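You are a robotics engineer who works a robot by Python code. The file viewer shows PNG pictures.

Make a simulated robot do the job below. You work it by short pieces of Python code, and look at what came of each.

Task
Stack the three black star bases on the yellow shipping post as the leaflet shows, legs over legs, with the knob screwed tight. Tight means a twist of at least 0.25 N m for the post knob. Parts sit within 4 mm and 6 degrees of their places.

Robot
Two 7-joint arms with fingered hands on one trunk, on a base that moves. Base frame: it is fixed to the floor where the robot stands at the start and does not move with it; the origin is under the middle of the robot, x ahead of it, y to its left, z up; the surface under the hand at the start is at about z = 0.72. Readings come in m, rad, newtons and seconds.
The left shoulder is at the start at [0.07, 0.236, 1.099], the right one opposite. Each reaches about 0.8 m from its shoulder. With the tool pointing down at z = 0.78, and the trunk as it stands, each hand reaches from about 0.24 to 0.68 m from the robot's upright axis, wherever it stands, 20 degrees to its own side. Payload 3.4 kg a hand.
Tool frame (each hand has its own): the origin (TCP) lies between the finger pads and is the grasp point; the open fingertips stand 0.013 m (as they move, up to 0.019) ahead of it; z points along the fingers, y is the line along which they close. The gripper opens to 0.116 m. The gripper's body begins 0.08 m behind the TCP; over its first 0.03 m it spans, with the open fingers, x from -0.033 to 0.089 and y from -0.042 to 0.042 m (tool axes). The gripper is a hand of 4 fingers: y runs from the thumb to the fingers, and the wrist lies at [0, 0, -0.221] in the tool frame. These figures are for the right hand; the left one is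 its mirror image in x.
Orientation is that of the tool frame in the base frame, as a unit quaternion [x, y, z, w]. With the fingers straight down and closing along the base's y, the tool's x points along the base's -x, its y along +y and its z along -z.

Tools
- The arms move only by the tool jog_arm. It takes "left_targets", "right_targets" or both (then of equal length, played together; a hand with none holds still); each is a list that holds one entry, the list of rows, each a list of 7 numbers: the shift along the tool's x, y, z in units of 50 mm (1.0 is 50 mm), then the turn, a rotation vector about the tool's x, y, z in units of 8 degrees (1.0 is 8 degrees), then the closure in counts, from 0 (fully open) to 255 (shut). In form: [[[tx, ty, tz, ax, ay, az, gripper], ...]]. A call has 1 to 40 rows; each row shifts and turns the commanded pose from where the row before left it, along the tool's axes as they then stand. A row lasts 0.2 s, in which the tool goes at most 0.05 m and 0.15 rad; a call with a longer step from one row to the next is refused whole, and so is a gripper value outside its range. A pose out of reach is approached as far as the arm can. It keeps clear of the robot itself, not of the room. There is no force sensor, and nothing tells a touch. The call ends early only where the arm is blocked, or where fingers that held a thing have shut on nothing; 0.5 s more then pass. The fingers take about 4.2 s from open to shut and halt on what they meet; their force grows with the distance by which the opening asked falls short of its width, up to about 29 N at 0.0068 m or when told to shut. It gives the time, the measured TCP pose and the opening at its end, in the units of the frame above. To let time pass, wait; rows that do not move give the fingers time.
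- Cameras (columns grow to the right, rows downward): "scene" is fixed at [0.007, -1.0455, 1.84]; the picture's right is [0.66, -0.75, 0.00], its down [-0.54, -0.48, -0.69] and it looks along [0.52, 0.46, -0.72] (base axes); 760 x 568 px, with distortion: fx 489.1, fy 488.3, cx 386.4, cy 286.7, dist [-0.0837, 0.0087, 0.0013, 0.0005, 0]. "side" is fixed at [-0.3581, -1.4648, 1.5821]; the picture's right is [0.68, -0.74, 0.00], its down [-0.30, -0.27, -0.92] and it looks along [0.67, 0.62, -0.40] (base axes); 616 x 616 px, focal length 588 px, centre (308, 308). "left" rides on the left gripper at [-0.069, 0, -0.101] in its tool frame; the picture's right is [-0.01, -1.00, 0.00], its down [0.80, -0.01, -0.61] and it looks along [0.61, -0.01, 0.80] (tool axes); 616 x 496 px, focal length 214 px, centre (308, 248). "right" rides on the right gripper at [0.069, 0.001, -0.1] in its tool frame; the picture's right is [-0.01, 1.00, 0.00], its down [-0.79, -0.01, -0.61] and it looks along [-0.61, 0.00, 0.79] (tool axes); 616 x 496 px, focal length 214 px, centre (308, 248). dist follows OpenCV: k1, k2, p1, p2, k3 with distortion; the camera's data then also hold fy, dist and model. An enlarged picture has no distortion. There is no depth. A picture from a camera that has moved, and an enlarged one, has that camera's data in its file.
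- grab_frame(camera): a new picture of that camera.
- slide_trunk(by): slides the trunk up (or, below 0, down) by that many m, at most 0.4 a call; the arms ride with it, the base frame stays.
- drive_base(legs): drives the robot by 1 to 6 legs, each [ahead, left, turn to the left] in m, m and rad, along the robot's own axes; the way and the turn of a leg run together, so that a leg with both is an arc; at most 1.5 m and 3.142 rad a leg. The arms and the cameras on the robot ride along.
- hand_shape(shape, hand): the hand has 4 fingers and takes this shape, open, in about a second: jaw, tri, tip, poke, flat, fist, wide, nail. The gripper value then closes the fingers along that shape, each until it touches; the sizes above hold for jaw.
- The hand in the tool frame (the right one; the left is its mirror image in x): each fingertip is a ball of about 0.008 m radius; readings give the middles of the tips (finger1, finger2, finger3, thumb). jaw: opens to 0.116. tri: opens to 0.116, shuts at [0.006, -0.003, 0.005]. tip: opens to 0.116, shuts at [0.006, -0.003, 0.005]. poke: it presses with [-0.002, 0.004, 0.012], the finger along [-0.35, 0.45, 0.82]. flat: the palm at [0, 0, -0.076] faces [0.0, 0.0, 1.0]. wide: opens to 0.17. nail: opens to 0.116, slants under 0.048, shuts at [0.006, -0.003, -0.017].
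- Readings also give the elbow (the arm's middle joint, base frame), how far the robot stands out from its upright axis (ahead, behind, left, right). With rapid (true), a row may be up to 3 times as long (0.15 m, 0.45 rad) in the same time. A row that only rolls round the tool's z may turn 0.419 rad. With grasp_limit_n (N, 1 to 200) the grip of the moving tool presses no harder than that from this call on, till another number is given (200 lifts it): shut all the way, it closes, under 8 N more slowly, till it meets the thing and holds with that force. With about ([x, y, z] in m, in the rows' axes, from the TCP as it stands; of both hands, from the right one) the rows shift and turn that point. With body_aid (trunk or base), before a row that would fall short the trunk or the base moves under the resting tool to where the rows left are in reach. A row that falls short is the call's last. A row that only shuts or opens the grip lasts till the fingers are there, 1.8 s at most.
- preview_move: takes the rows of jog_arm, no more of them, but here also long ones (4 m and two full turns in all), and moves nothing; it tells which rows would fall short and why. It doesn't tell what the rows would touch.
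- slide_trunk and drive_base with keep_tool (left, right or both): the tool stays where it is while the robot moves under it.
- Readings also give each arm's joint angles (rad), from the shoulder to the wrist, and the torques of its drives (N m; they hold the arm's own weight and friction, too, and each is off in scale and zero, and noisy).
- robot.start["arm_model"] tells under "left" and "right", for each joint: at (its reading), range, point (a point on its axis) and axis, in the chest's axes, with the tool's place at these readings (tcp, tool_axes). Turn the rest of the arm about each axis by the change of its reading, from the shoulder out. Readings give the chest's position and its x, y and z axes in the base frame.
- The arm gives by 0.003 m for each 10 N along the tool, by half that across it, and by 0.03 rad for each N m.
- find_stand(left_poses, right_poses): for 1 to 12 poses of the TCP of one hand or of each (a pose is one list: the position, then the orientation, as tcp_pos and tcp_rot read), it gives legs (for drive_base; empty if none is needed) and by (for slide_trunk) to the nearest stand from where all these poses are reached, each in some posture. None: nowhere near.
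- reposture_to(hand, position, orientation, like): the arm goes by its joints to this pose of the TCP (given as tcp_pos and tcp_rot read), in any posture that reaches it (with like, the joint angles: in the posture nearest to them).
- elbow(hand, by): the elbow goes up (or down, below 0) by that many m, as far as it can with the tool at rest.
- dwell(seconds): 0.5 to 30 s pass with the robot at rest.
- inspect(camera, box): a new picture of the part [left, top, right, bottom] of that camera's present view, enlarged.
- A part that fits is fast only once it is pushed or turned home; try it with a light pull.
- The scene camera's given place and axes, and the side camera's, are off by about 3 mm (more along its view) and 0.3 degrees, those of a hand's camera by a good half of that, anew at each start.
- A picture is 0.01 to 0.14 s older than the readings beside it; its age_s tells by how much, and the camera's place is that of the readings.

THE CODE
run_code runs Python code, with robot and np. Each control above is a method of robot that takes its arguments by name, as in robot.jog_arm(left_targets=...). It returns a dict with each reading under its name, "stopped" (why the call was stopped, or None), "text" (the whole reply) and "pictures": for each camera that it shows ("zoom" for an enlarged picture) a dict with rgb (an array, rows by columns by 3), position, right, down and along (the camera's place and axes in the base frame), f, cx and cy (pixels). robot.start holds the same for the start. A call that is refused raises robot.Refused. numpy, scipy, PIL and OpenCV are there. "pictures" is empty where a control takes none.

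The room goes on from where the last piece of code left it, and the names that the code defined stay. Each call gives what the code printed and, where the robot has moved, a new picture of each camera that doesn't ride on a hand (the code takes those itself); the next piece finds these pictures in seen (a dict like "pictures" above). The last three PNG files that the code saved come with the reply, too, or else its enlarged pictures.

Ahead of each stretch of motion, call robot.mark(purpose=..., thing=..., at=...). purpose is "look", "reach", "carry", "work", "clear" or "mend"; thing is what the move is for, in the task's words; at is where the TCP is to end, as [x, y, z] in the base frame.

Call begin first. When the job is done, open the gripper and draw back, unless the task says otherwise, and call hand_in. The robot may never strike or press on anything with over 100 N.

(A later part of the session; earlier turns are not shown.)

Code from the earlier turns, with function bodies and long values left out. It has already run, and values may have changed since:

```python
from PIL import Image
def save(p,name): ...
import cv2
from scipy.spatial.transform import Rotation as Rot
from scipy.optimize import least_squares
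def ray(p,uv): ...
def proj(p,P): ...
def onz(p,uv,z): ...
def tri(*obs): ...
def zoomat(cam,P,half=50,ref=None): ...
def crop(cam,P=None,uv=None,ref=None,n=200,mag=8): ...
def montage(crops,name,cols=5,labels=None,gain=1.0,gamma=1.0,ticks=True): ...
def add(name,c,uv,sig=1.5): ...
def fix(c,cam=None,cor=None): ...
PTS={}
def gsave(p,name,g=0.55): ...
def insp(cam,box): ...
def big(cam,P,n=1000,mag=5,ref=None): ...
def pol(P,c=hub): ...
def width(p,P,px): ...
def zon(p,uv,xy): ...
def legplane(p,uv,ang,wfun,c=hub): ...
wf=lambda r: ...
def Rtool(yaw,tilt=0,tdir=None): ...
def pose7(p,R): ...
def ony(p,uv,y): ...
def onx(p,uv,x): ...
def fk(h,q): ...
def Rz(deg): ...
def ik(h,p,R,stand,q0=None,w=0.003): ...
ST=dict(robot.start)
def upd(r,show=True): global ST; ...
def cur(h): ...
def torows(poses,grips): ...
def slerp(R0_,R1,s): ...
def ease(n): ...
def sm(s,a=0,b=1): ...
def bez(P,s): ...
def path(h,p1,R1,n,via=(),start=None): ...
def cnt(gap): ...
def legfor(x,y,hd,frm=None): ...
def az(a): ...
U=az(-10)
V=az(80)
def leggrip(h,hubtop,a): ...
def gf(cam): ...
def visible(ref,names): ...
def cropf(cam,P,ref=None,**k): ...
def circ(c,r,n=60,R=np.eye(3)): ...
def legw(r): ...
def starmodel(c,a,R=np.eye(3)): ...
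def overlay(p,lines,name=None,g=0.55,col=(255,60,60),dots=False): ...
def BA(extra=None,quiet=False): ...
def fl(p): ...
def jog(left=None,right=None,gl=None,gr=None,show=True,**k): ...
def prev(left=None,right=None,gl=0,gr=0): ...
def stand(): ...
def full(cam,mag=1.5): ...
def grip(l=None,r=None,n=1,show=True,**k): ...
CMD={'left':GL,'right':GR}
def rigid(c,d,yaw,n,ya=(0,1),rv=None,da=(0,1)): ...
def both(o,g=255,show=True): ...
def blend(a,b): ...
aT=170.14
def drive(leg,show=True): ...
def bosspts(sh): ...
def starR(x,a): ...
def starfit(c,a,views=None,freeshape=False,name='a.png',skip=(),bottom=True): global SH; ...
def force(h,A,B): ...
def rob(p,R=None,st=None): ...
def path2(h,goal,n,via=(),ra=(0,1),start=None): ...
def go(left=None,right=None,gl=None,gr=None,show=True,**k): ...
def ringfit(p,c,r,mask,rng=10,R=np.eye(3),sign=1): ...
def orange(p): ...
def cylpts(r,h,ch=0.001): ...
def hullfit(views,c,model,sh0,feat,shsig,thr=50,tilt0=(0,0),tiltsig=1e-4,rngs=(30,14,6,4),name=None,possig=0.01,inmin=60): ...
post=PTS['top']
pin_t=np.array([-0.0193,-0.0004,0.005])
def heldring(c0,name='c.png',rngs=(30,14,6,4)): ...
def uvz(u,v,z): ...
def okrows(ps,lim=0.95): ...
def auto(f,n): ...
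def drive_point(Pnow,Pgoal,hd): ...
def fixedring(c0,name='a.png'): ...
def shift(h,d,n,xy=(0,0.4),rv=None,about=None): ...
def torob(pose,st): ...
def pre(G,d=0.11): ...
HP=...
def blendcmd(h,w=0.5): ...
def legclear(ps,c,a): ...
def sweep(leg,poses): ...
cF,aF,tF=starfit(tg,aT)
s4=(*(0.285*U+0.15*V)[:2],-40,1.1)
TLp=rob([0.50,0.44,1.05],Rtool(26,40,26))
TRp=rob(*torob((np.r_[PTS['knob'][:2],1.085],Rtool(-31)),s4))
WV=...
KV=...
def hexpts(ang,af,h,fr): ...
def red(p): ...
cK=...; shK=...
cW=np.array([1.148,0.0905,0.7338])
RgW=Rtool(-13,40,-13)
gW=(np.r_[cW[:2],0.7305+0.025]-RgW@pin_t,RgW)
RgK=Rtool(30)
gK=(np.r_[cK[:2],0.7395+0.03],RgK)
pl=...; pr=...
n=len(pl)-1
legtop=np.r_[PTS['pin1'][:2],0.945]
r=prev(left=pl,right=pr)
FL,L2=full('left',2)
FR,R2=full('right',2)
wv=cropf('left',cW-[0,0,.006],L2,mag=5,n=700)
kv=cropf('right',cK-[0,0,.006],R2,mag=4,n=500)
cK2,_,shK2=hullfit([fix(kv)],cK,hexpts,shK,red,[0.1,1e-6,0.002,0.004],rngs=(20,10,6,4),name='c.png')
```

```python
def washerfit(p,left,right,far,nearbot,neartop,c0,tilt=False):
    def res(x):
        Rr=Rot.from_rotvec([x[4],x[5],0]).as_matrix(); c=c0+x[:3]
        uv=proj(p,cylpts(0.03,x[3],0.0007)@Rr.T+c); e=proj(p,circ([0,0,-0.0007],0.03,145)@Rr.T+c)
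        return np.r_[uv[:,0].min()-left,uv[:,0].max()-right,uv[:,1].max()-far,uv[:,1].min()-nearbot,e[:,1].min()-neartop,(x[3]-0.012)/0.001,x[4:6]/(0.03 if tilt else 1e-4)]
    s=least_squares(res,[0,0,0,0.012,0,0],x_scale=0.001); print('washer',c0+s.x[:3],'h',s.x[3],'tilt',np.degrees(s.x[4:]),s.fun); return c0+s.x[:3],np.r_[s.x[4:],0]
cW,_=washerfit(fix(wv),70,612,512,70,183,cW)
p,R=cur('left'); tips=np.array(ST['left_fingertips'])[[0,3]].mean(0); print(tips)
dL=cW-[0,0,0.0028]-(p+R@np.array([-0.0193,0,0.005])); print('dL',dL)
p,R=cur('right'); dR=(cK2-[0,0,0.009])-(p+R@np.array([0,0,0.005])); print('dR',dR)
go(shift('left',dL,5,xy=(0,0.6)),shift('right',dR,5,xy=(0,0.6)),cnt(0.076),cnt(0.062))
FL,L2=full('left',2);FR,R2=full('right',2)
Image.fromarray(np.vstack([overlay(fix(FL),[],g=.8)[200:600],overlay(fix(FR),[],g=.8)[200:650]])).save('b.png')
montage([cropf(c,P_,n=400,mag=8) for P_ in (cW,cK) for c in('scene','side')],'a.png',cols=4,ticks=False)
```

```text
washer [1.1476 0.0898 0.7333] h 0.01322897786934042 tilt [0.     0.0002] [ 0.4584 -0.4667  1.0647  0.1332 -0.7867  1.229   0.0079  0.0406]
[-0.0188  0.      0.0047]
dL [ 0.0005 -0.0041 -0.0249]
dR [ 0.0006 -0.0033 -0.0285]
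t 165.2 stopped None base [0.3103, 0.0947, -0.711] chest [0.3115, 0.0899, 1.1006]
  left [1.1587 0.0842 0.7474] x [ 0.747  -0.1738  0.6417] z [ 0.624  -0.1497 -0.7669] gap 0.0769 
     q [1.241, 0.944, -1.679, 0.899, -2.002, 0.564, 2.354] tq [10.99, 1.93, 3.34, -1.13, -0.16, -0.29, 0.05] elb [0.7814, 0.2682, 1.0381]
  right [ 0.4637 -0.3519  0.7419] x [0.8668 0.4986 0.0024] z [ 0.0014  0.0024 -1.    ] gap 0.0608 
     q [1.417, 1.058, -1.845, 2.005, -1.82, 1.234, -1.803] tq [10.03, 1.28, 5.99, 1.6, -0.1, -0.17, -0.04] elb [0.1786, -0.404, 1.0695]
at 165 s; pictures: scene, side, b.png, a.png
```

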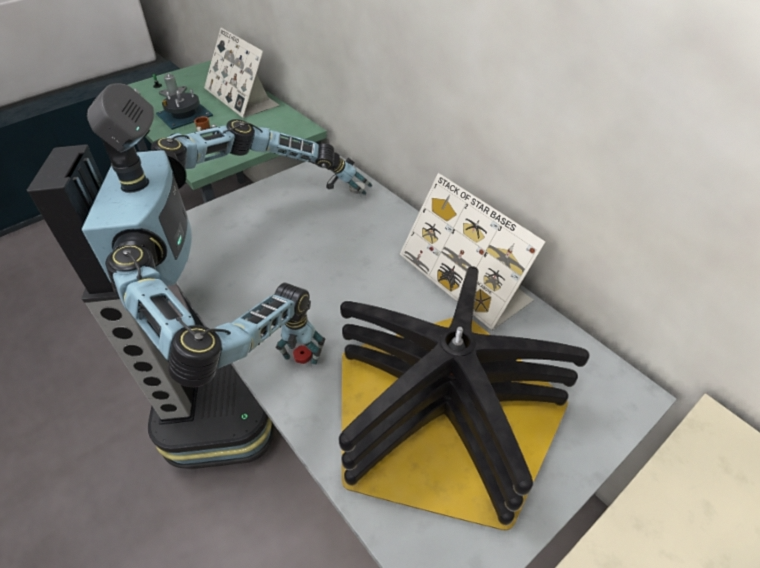

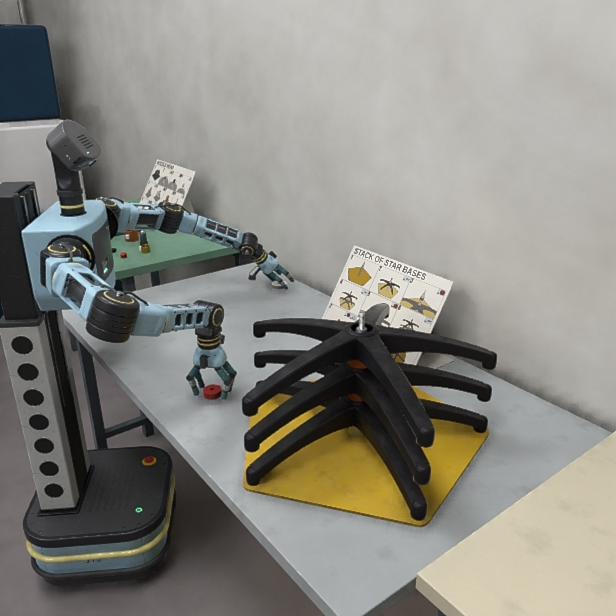

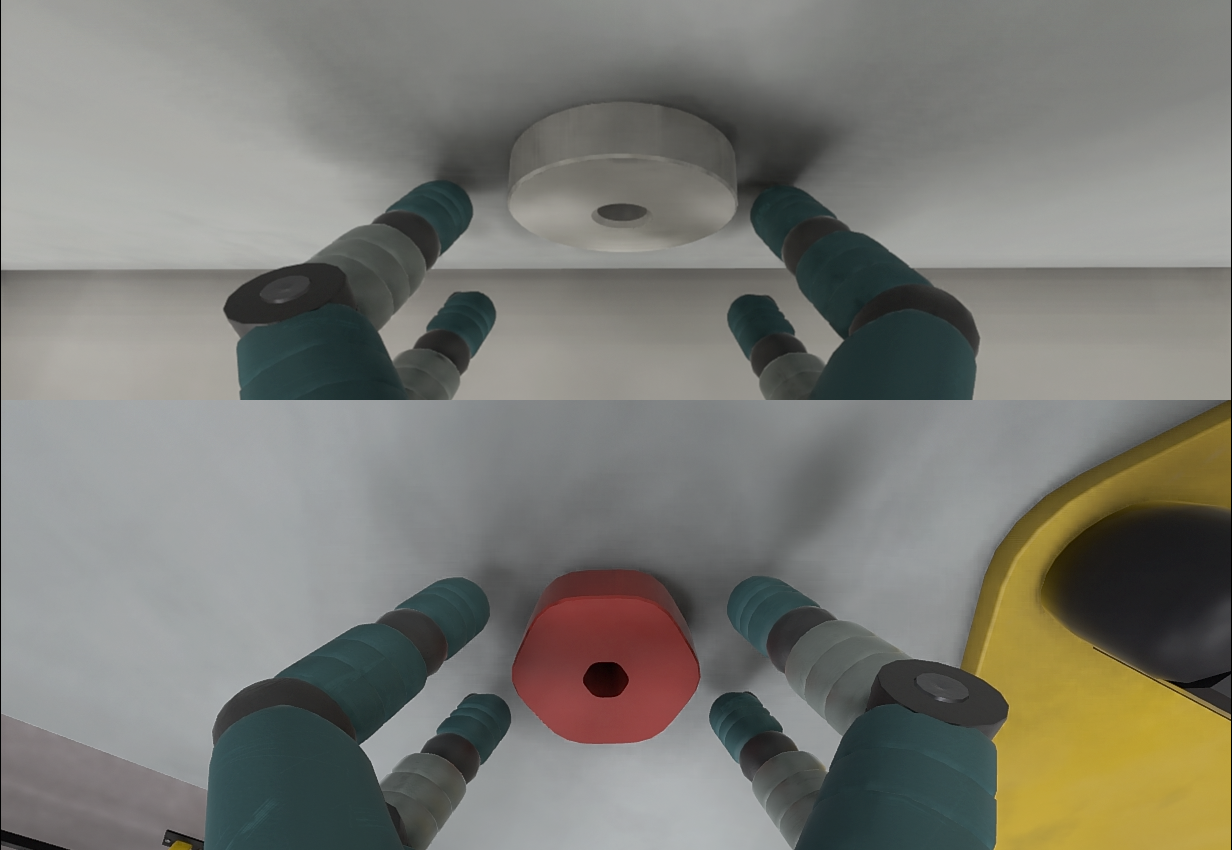

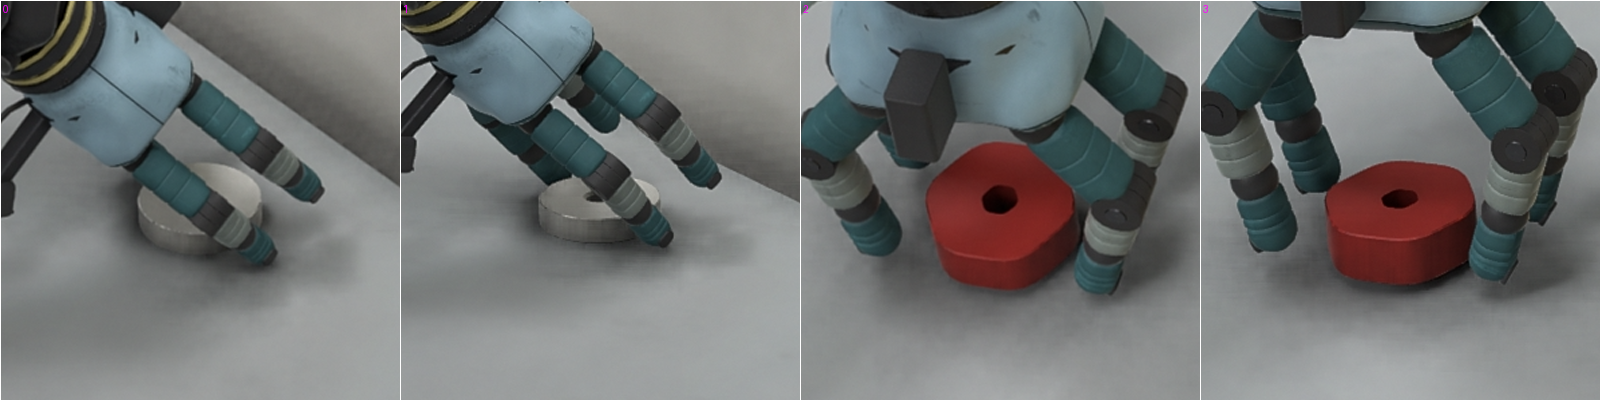

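```python
MOUNT={}
for h,ref,pos in(('left',L2,[-0.069,0,-0.101]),('right',R2,[0.069,0.001,-0.1])):
    p,R=cur(h); MOUNT[h]=dict(position=np.array(pos),right=R.T@ref['right'],down=R.T@ref['down'],along=R.T@ref['along']); print(h,R.T@(ref['position']-p),MOUNT[h])
def athand(c,pose=None):
    """the crop's camera, placed from the tool pose with the fixed mount"""
    p,R=pose or cur(c['cam']); m=MOUNT[c['cam']]; q=dict(c); q.update(position=p+R@m['position'],right=R@m['right'],down=R@m['down'],along=R@m['along']); return fix(q)
def knobfit(c0,ang,name='c.png'):
    Rr=gf('right'); kv=cropf('right',c0-[0,0,.006],Rr,mag=4,n=600); v=athand(kv)
    c_,t_,sh=hullfit([v],c0,hexpts,[np.radians(ang),0.0485,0.017,0.015],red,[0.1,1e-6,1e-6,1e-6],rngs=(25,10,6,4),name=name)
    p,R=cur('right'); print('knob top in tool',R.T@(c_-p),'corner angle',np.degrees(sh[0])); return c_,R.T@(c_-p),np.degrees(sh[0])
cK3,kt,_=knobfit(cK2,0)
wv=cropf('left',cW-[0,0,.003],L2,mag=5,n=900); p,R=cur('left')
def ball(c,r,v):
    d=c-v['position']; d/=np.linalg.norm(d); a=np.cross(d,[0.3,0.5,0.8]); a/=np.linalg.norm(a); return circ(c,r,40,np.c_[a,np.cross(d,a),d])
v=athand(wv); overlay(v,[ball(p+R@np.array(t),0.008,v) for t in ST['left_fingertips']],'a.png',g=.8)
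v=athand(FR); p,R=cur('right'); overlay(v,[ball(p+R@np.array(t),0.008,v) for t in ST['right_fingertips']],'b.png',g=.8);
```

```text
left [-0.0682 -0.0013 -0.1002] {'position': array([-0.069,  0.   , -0.101]), 'right': array([-0.0082, -0.9999,  0.0006]), 'down': array([ 0.7966, -0.007 , -0.6046]), 'along': array([ 0.6046, -0.0046,  0.7965])}
right [ 0.0687 -0.0018 -0.0986] {'position': array([ 0.069,  0.001, -0.1  ]), 'right': array([-0.0102,  1.    , -0.    ]), 'down': array([-0.7964, -0.0082, -0.6046]), 'along': array([-0.6045, -0.0062,  0.7965])}
top centre [ 0.4642 -0.35    0.744 ] tilt deg [ 0.0003 -0.    ] shape [0.0138 0.0485 0.017  0.015 ] med res 0.26 [102]
knob top in tool [ 0.0014 -0.0014 -0.0021] corner angle 0.7928014480633971
at 165 s; pictures: c.png, a.png, b.png
```

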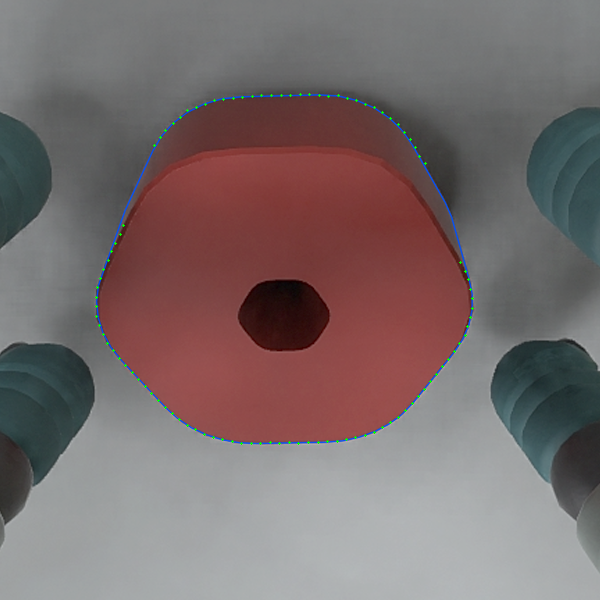

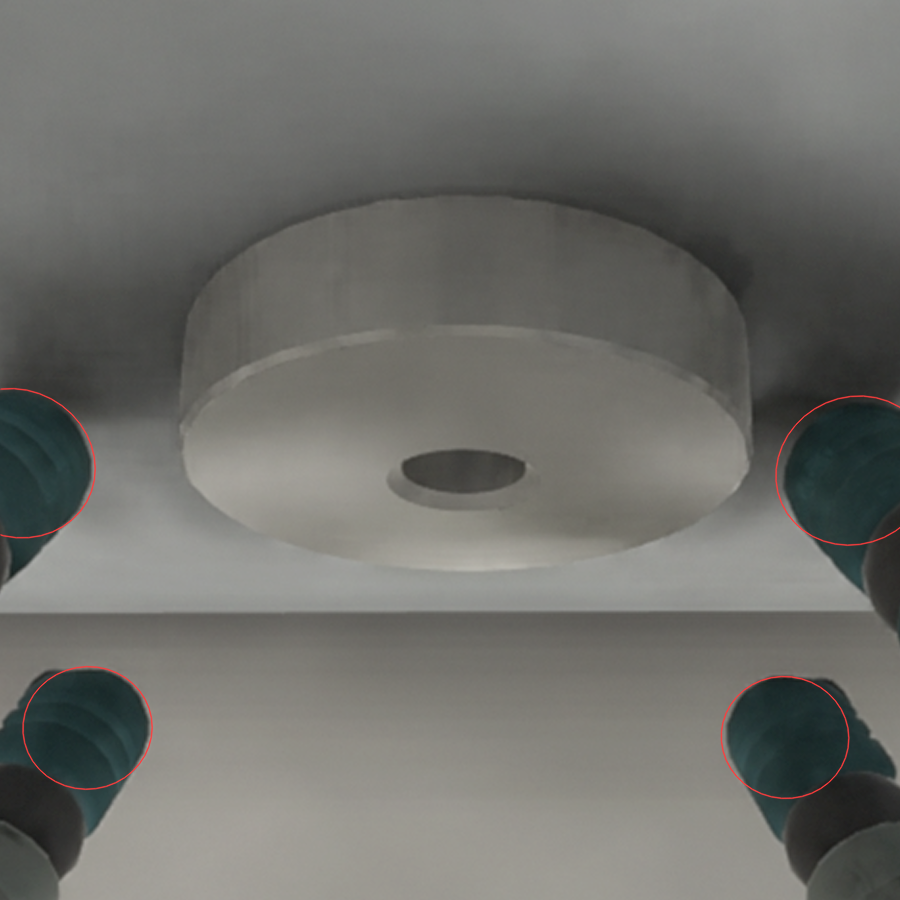

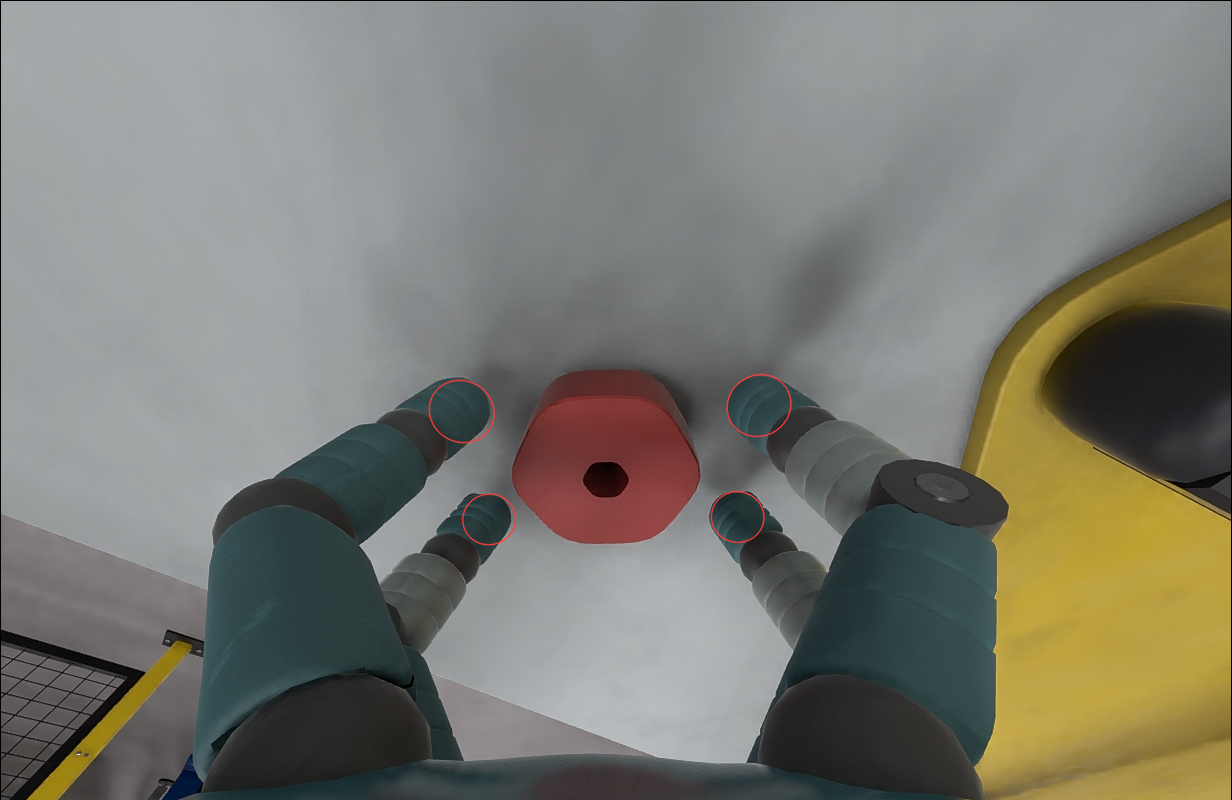

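```python
cW,_=washerfit(athand(wv),180,753,571,195,324,cW)
p,R=cur('left'); dL=cW-[0,0,0.0038]-(p+R@np.array([-0.0193,-0.0003,0.005])); print('dL',dL)
p,R=cur('right'); dR=R@(kt-[0,-0.0006,-0.0035]); print('dR',dR)
assert np.linalg.norm(dL)<0.006
gW_=cnt(0.054); gK_=255
go(shift('left',dL,2,xy=(0,1)),shift('right',dR,2,xy=(0,1)),[cnt(0.072),cnt(0.068)],[cnt(0.057),cnt(0.052)],show=False)
grip(gW_,gK_); print(ST['left_fingertips'],ST['right_fingertips'])
cK3,kt,_=knobfit(cK2,0)
L2=gf('left'); wv=cropf('left',cW-[0,0,.003],L2,mag=5,n=900); p,R=cur('left'); v=athand(wv); overlay(v,[ball(p+R@np.array(t),0.008,v) for t in ST['left_fingertips']],'a.png',g=.8);
```

```text
washer [1.1473 0.0903 0.7338] h 0.013182822726195812 tilt [-0.     -0.0001] [-0.2325  0.2261 -0.6161  0.1138  0.2603  1.1828 -0.0044 -0.0235]
dL [-0.0002  0.0032 -0.0011]
dR [ 0.0009  0.0014 -0.0014]
t 167.7 stopped None base [0.3103, 0.0947, -0.711] chest [0.3115, 0.0899, 1.1006]
  left [1.1603 0.0888 0.746 ] x [ 0.7485 -0.1729  0.6402] z [ 0.623  -0.1471 -0.7682] gap 0.0504 
     q [1.236, 0.948, -1.677, 0.895, -1.995, 0.557, 2.346] tq [10.78, 1.55, 3.12, -1.2, -0.22, -0.37, 0.08] elb [0.7799, 0.2658, 1.0375]
  right [ 0.4637 -0.3491  0.7384] x [0.8668 0.4986 0.0024] z [ 0.0014  0.0024 -1.    ] gap 0.0339 
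     q [1.414, 1.052, -1.845, 2.002, -1.824, 1.23, -1.799] tq [10.77, 0.75, 6.18, 1.38, -0.08, -0.12, -0.02] elb [0.1827, -0.4068, 1.0687]
[[-0.0195, 0.0361, 0.0052], [0.0188, 0.0294, 0.0048], [0.0187, -0.029, 0.004], [-0.0191, -0.0349, 0.0041]] [[0.019, 0.0235, 0.0039], [-0.0189, 0.024, 0.0036], [-0.0193, -0.0253, 0.0039], [0.0191, -0.0226, 0.0028]]
top centre [ 0.4642 -0.3481  0.7425] tilt deg [ 0.0005 -0.0003] shape [0.0174 0.0485 0.017  0.015 ] med res 0.64 [94]
knob top in tool [ 0.001  -0.0006 -0.0041] corner angle 0.9984622847538281
at 168 s; pictures: scene, side, c.png, a.png
```

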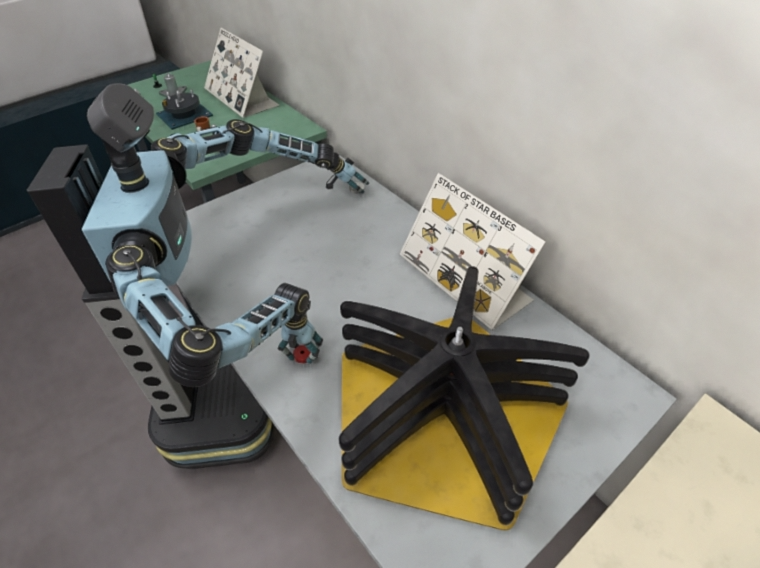

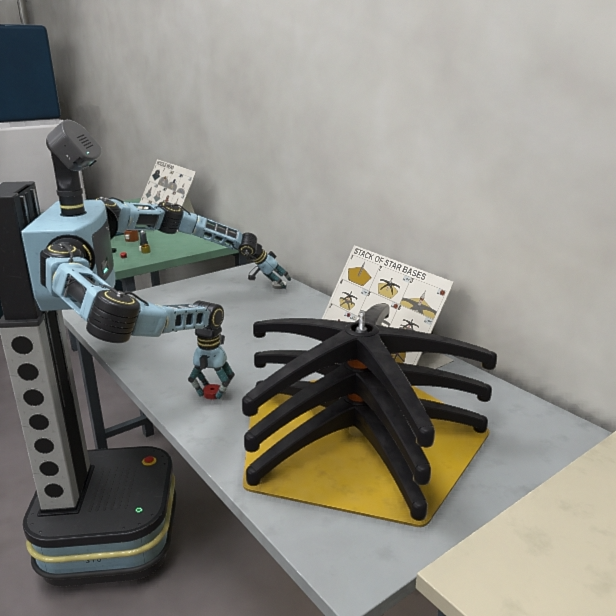

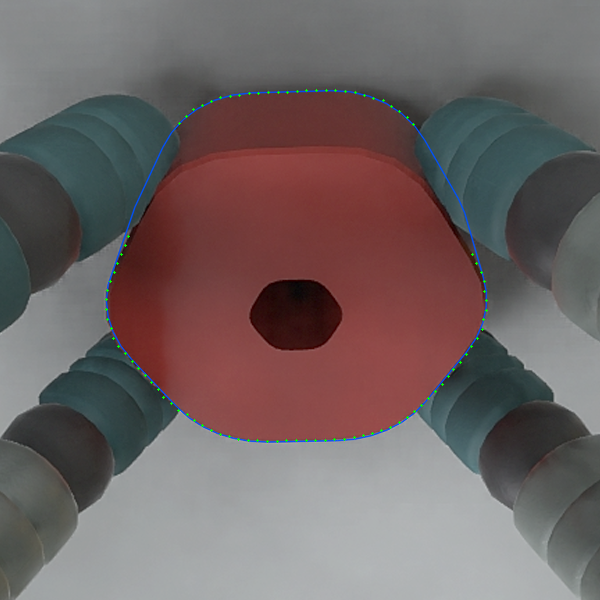

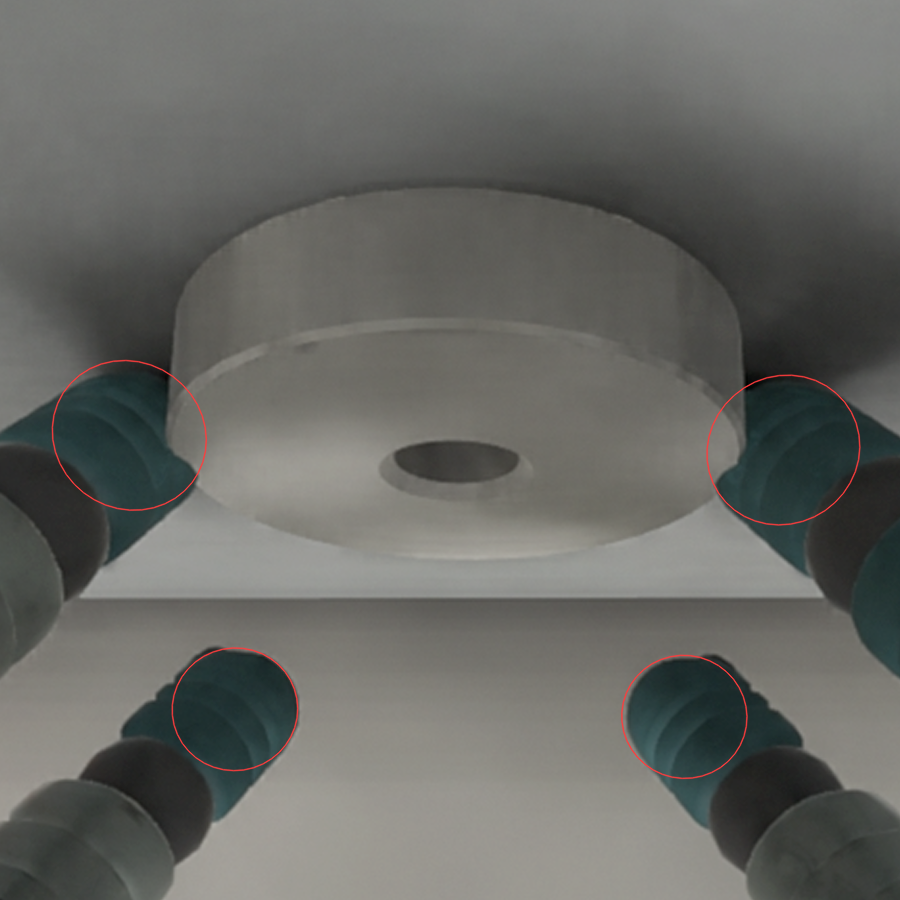

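```python
robot.mark(purpose='carry',thing='white washer',at=fl(np.r_[post[:2],1.035]))
wv0=wv; wt=cur('left')[1].T@(cW-cur('left')[0])
go(shift('left',[0,0,0.022],4),shift('right',[0,0,0.022],4),gW_,gK_,show=False); print(ST['left_fingertips'],ST['right_finger_gap'])
def wcrop():
    p,R=cur('left'); L=gf('left'); return crop('left',uv=(306,202),ref=L,mag=5,n=900)
wv=wcrop(); p,R=cur('left'); v=athand(wv); overlay(v,[ball(p+R@np.array(t),0.008,v) for t in ST['left_fingertips']],'a.png',g=.8)
p,R=cur('right'); cK3,kt,_=knobfit(p+R@kt,0)
montage([cropf(c,P_,n=400,mag=8) for P_ in (cW+[0,0,.02],cK3) for c in('scene','side')],'b.png',cols=4,ticks=False)
```

```text
[[-0.0195, 0.0361, 0.0052], [0.0186, 0.0326, 0.0054], [0.0188, -0.0319, 0.004], [-0.0184, -0.0352, 0.0055]] 0.034
top centre [ 0.4634 -0.3474  0.7674] tilt deg [ 0.0004 -0.0005] shape [0.0507 0.0485 0.017  0.015 ] med res 0.63 [93]
knob top in tool [ 0.0008 -0.0005 -0.0041] corner angle 2.903865253535522
at 169 s; pictures: scene, side, a.png, c.png, b.png
```

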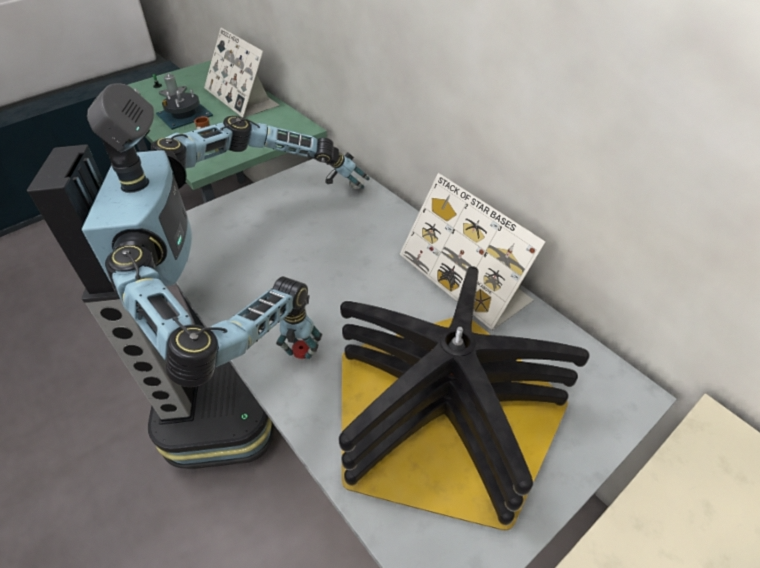

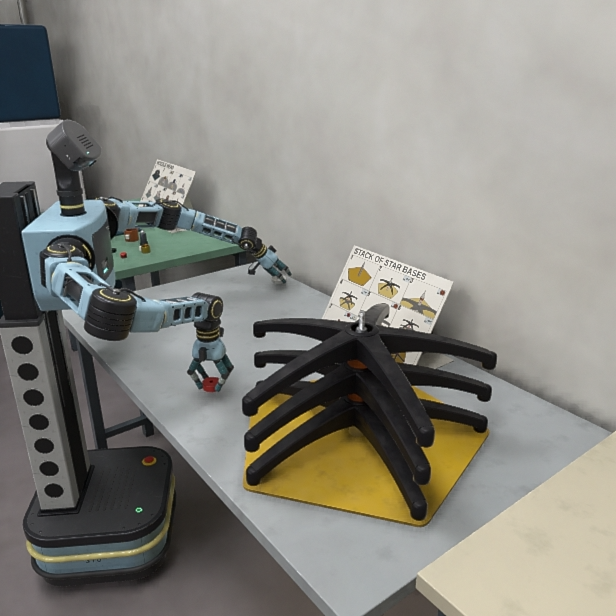

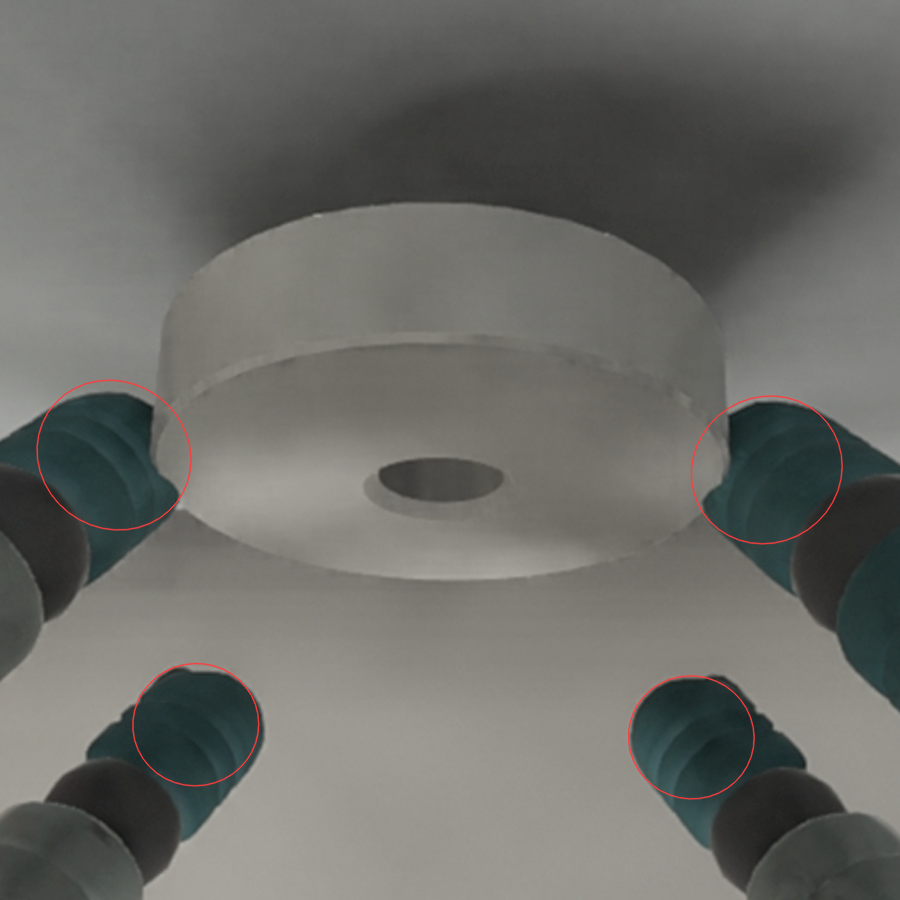

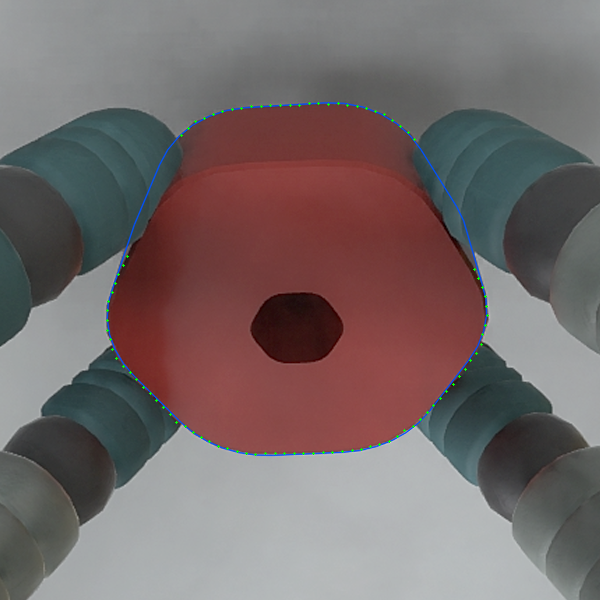

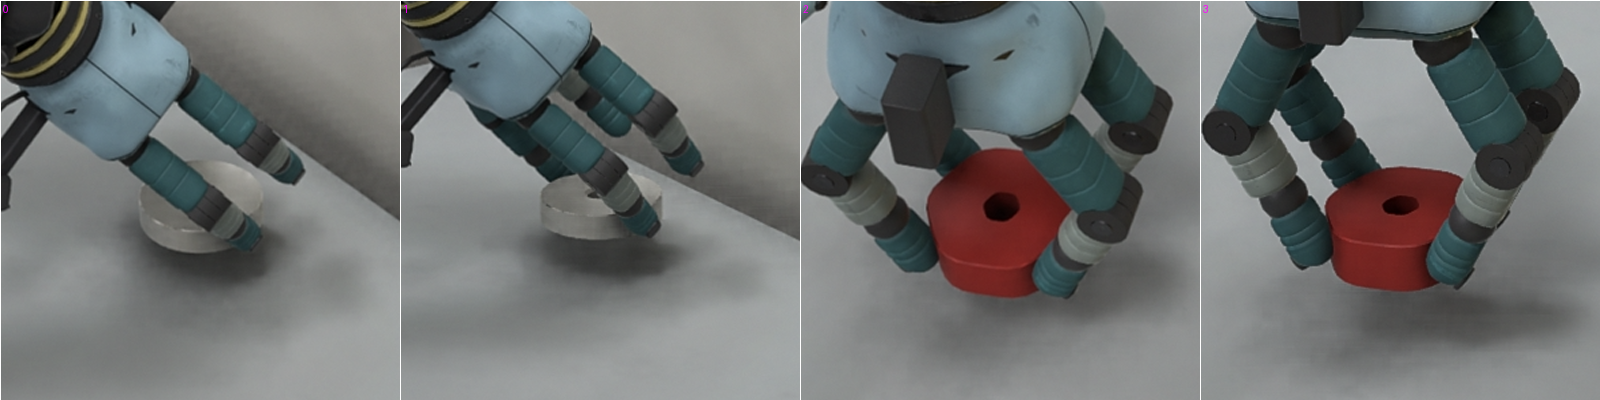

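```python
p,R=cur('left'); cW,tW=washerfit(athand(wv),153,729,580,202,331,p+R@wt,tilt=True); wt=R.T@(cW-p); print(wt)
pc,Rc=rob([0.51,-0.02,1.088],Rtool(-25,40,-25)); gl_=(pc-Rc@wt,Rc)
gr_=rob([0.32,-0.30,1.04],Rtool(108))
pl,pr=auto(lambda n:(path2('left',gl_,n,via=[CMD['left'][0]+[-0.03,0,0.22],uvz(0.9,0.1,1.1)],ra=(0.15,1)),path2('right',gr_,n,via=[CMD['right'][0]+[-0.02,0.02,0.25]],ra=(0.2,1))),16); n=len(pl)-1
print(n,[round(float(min(np.hypot(np.hypot(*(p_+R_@h-legtop)[:2]),max((p_+R_@h)[2]-0.945,0)) for h in HP*[-1,1,1])),3) for p_,R_ in pr])
r=prev(left=pl,right=pr,gl=gW_,gr=255); assert 'every row is in reach' in r['text']
go(pl,pr,gW_,gK_)
wv1=wcrop(); Image.fromarray(blend(wv,wv1)).save('b.png')
print(ST['left_fingertips']); assert ST['left_fingertips'][0][1]-ST['left_fingertips'][1][1]>0.0015 and not ST['stopped']
p,R=cur('left'); Q,t=drive_point(p+R@wt,post,-39)
wv=wcrop(); p,R=cur('left'); v=athand(wv); overlay(v,[circ(post,0.005),circ(p+R@wt,0.03)],'a.png',g=.8)
WV=[cropf(c,post+[0,0,.015],n=600,mag=10) for c in('scene','side')]
Image.fromarray(np.hstack([overlay(fix(c),[circ(post,0.005),circ(p+R@wt,0.03)],g=.9) for c in WV])).save('c.png'); print(p+R@wt)
```

```text
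washer [1.1475 0.0905 0.7565] h 0.013196172169930609 tilt [-0.0088 -0.62  ] [-0.0504  0.0513 -0.0612  0.1156 -0.0742  1.1962 -0.0051 -0.3607]
[-0.0176  0.0004  0.0013]
25 [0.064, 0.064, 0.065, 0.066, 0.067, 0.069, 0.071, 0.074, 0.078, 0.082, 0.087, 0.092, 0.097, 0.103, 0.111, 0.12, 0.13, 0.139, 0.148, 0.155, 0.161, 0.165, 0.168, 0.17, 0.172, 0.172]
every row is in reach
left fingertips at the last pose, as now bent (base frame): [[0.653, -0.272, 1.085], [0.669, -0.297, 1.109], [0.727, -0.27, 1.11], [0.718, -0.243, 1.085]]
right fingertips at the last pose, as now bent (base frame): [[0.386, -0.336, 1.036], [0.373, -0.371, 1.036], [0.328, -0.353, 1.036], [0.345, -0.318, 1.037]]
t 175.4 stopped None base [0.3103, 0.0947, -0.711] chest [0.3109, 0.0893, 1.1014]
  left [ 0.6901 -0.2701  1.1005] x [ 0.317  -0.7006  0.6393] z [ 0.2574 -0.5852 -0.7689] gap 0.0521 
     q [1.904, 0.419, -1.405, 1.747, -1.77, 1.384, 2.517] tq [10.76, -0.26, 5.05, -1.89, -0.38, -0.23, 0.07] elb [0.7588, 0.131, 1.1928]
  right [ 0.359  -0.3454  1.0416] x [0.3882 0.9216 0.0011] z [-0.0011  0.0017 -1.    ] gap 0.0339 
     q [1.918, 1.414, -1.337, 2.246, -1.143, 1.972, -2.524] tq [6.23, -1.41, 5.25, -0.83, -0.07, -0.1, -0.04] elb [0.083, -0.3764, 1.1294]
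[[-0.0195, 0.0361, 0.0052], [0.0186, 0.0326, 0.0054], [0.0188, -0.0319, 0.004], [-0.0184, -0.0352, 0.0055]]
stand u,v 0.273501464547619 -0.3614151715657322
t 179.2 stopped None base [0.2124, -0.4032, -0.68] chest [0.2144, -0.4063, 1.1021]
  left [ 0.6066 -0.7505  1.1013] x [ 0.341  -0.6884  0.6402] z [ 0.2762 -0.5775 -0.7682] gap 0.0521 
     q [1.906, 0.421, -1.405, 1.749, -1.77, 1.386, 2.519] tq [10.64, -0.6, 5.17, -2.39, -0.42, -0.3, 0.07] elb [0.6622, -0.3492, 1.1917]
  right [ 0.2766 -0.838   1.0382] x [0.3589 0.9334 0.0023] z [-0.0023  0.0033 -1.    ] gap 0.0339 
     q [1.918, 1.415, -1.337, 2.248, -1.143, 1.974, -2.525] tq [6.0, -1.38, 5.16, -1.03, -0.08, -0.11, -0.03] elb [0.0034, -0.8765, 1.1315]
turn [1.7762 1.9299 1.8122 1.8715]
[ 0.6006 -0.7393  1.089 ]
at 179 s; pictures: scene, side, b.png, a.png, c.png
```

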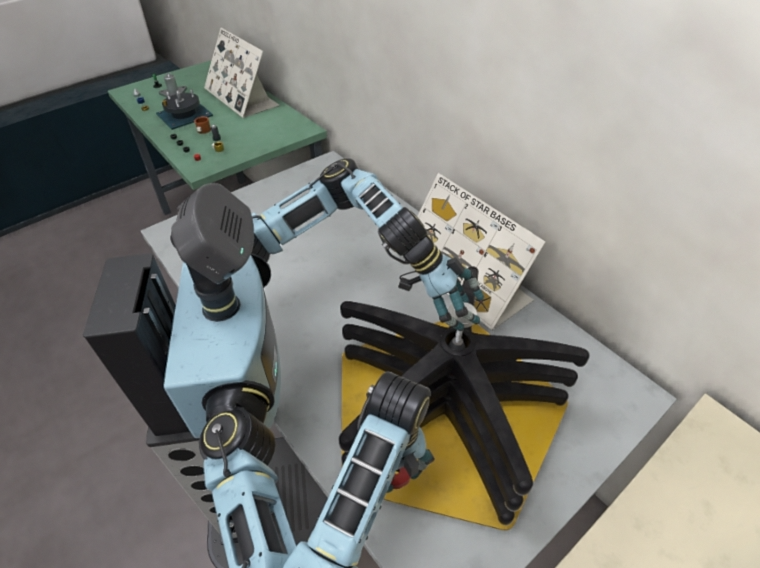

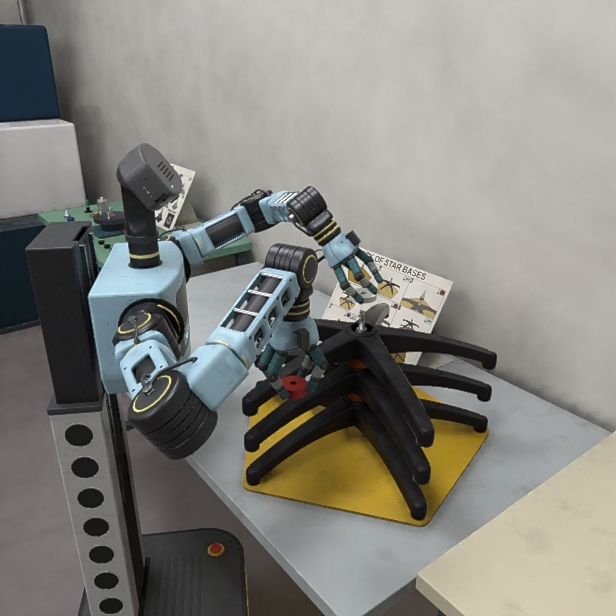

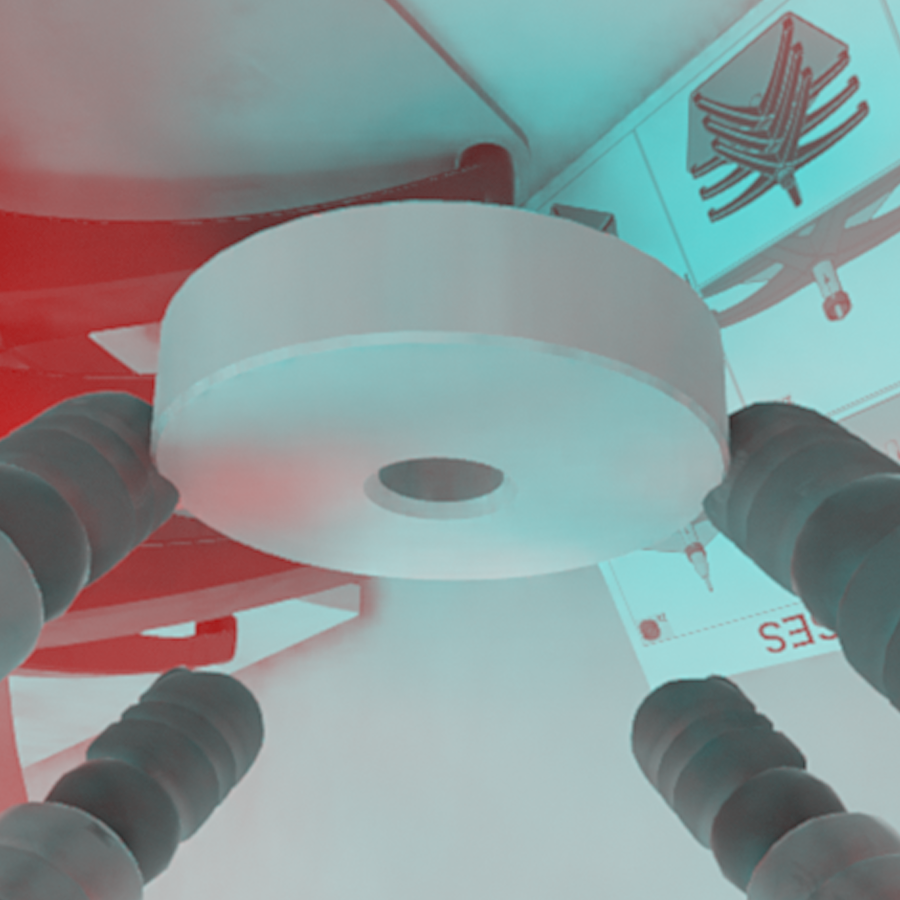

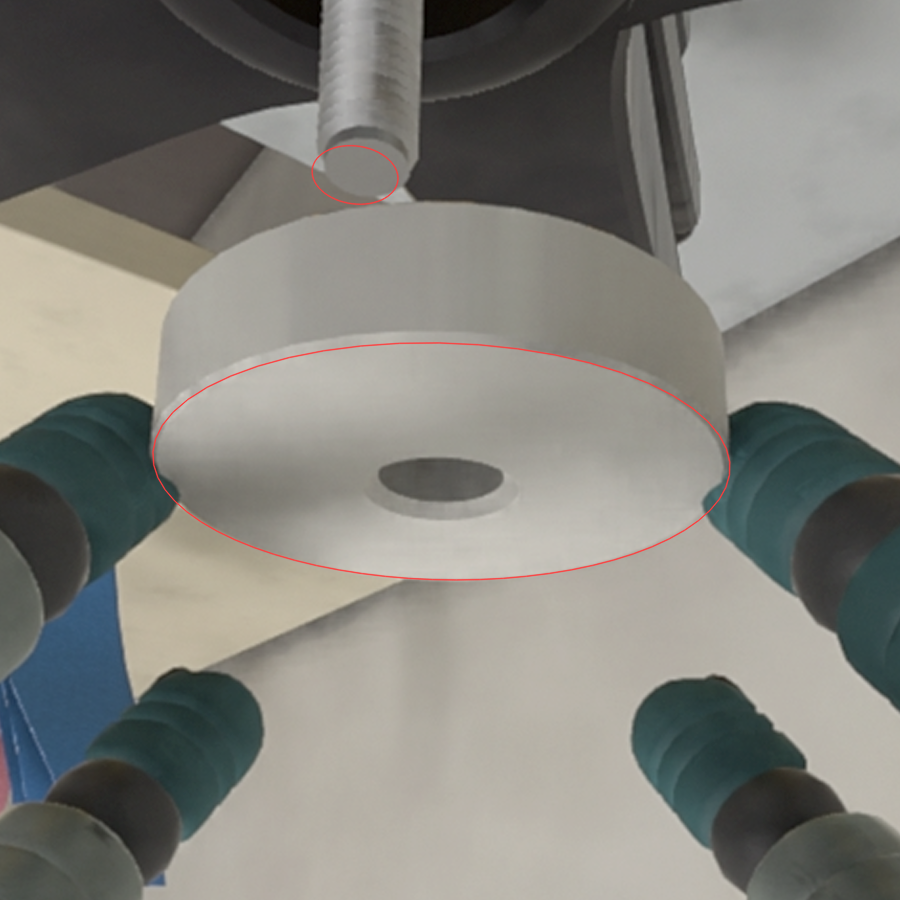

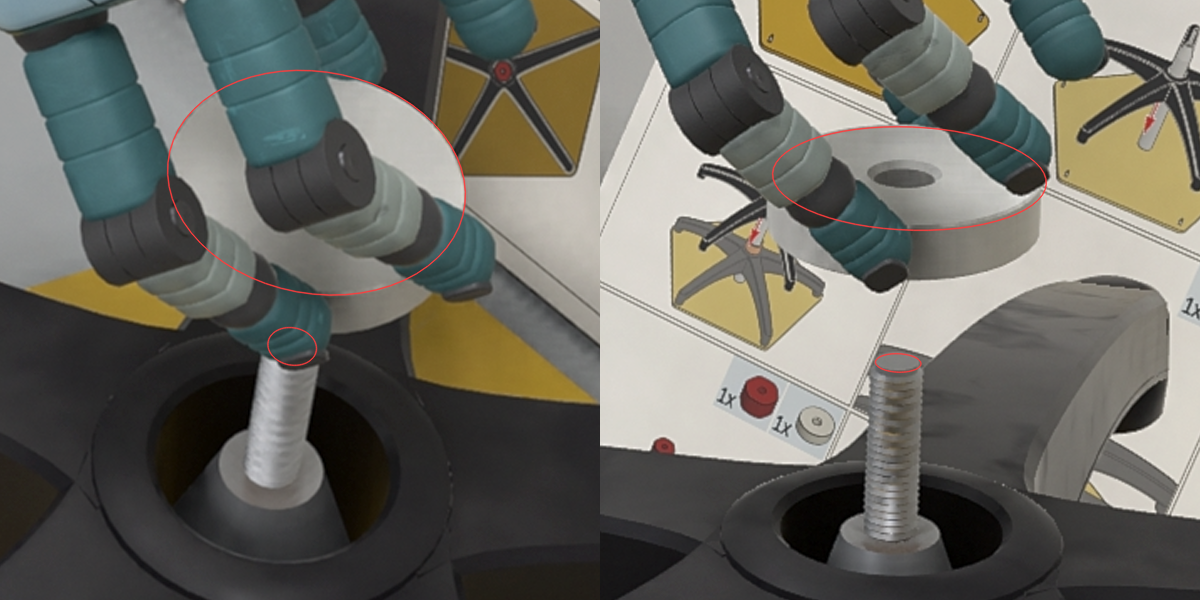

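```python
def relfit(h,pt_t,handobs,fixedobs):
    """offset of the hand's true place from its reading. handobs: (crop, world point, uv); fixedobs: (crop, offset from part's point, uv)"""
    p,R=cur(h)
    def res(d):
        r=list(d/0.002)
        for c,P,uv in handobs: r+=list(np.nan_to_num((proj(athand(c,(p+d,R)),P)-np.array(uv,float))/2))
        for c,o,uv in fixedobs: r+=list(np.nan_to_num((proj(c,p+d+R@pt_t+o)-np.array(uv,float))/1))
        return r
    s=least_squares(res,np.zeros(3),x_scale=0.001); print('offset',s.x,np.round(s.fun,1)); return p+s.x+R@pt_t
print(proj(fix(WV[1]),post))
cW=relfit('left',wt,[(wv,post,(365,168))],[(fix(WV[1]),0,(304.5,174.5))]); print(cW)
tg=post+[0,0,0.0132+0.004]
go(left=shift('left',tg-cW,5,xy=(0,0.8),rv=-Rz(-52)@tW,about=cW),gl=gW_,show=False)
def wlook():
    global wv,WV
    L=gf('left'); wv=crop('left',uv=(306,175),ref=L,mag=5,n=900); p,R=cur('left'); v=athand(wv); overlay(v,[circ(post,0.005),circ(np.r_[post[:2],1.007],0.0107),[p+R@wt]],'a.png',g=.8)
    WV=[cropf(c,post+[0,0,.0],n=600,mag=10) for c in('scene','side')]
    Image.fromarray(np.hstack([overlay(fix(c),[[post],[p+R@wt]],g=.9) for c in WV])).save('c.png'); print('reading',p+R@wt,proj(fix(WV[1]),post),proj(fix(WV[1]),p+R@wt),proj(v,np.r_[post[:2],1.007]))
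wlook()
```

```text
[297.6829 362.4036]
offset [-0.0013 -0.0001  0.0012] [-0.7 -0.   0.6  0.4  1.1  0.8 -0.8]
[ 0.5993 -0.7393  1.0902]
reading [ 0.592  -0.7472  1.0652] [300.1307 300.2054] [311.4166 235.1051] [453.3069 160.939 ]
at 181 s; pictures: scene, side, a.png, c.png
```

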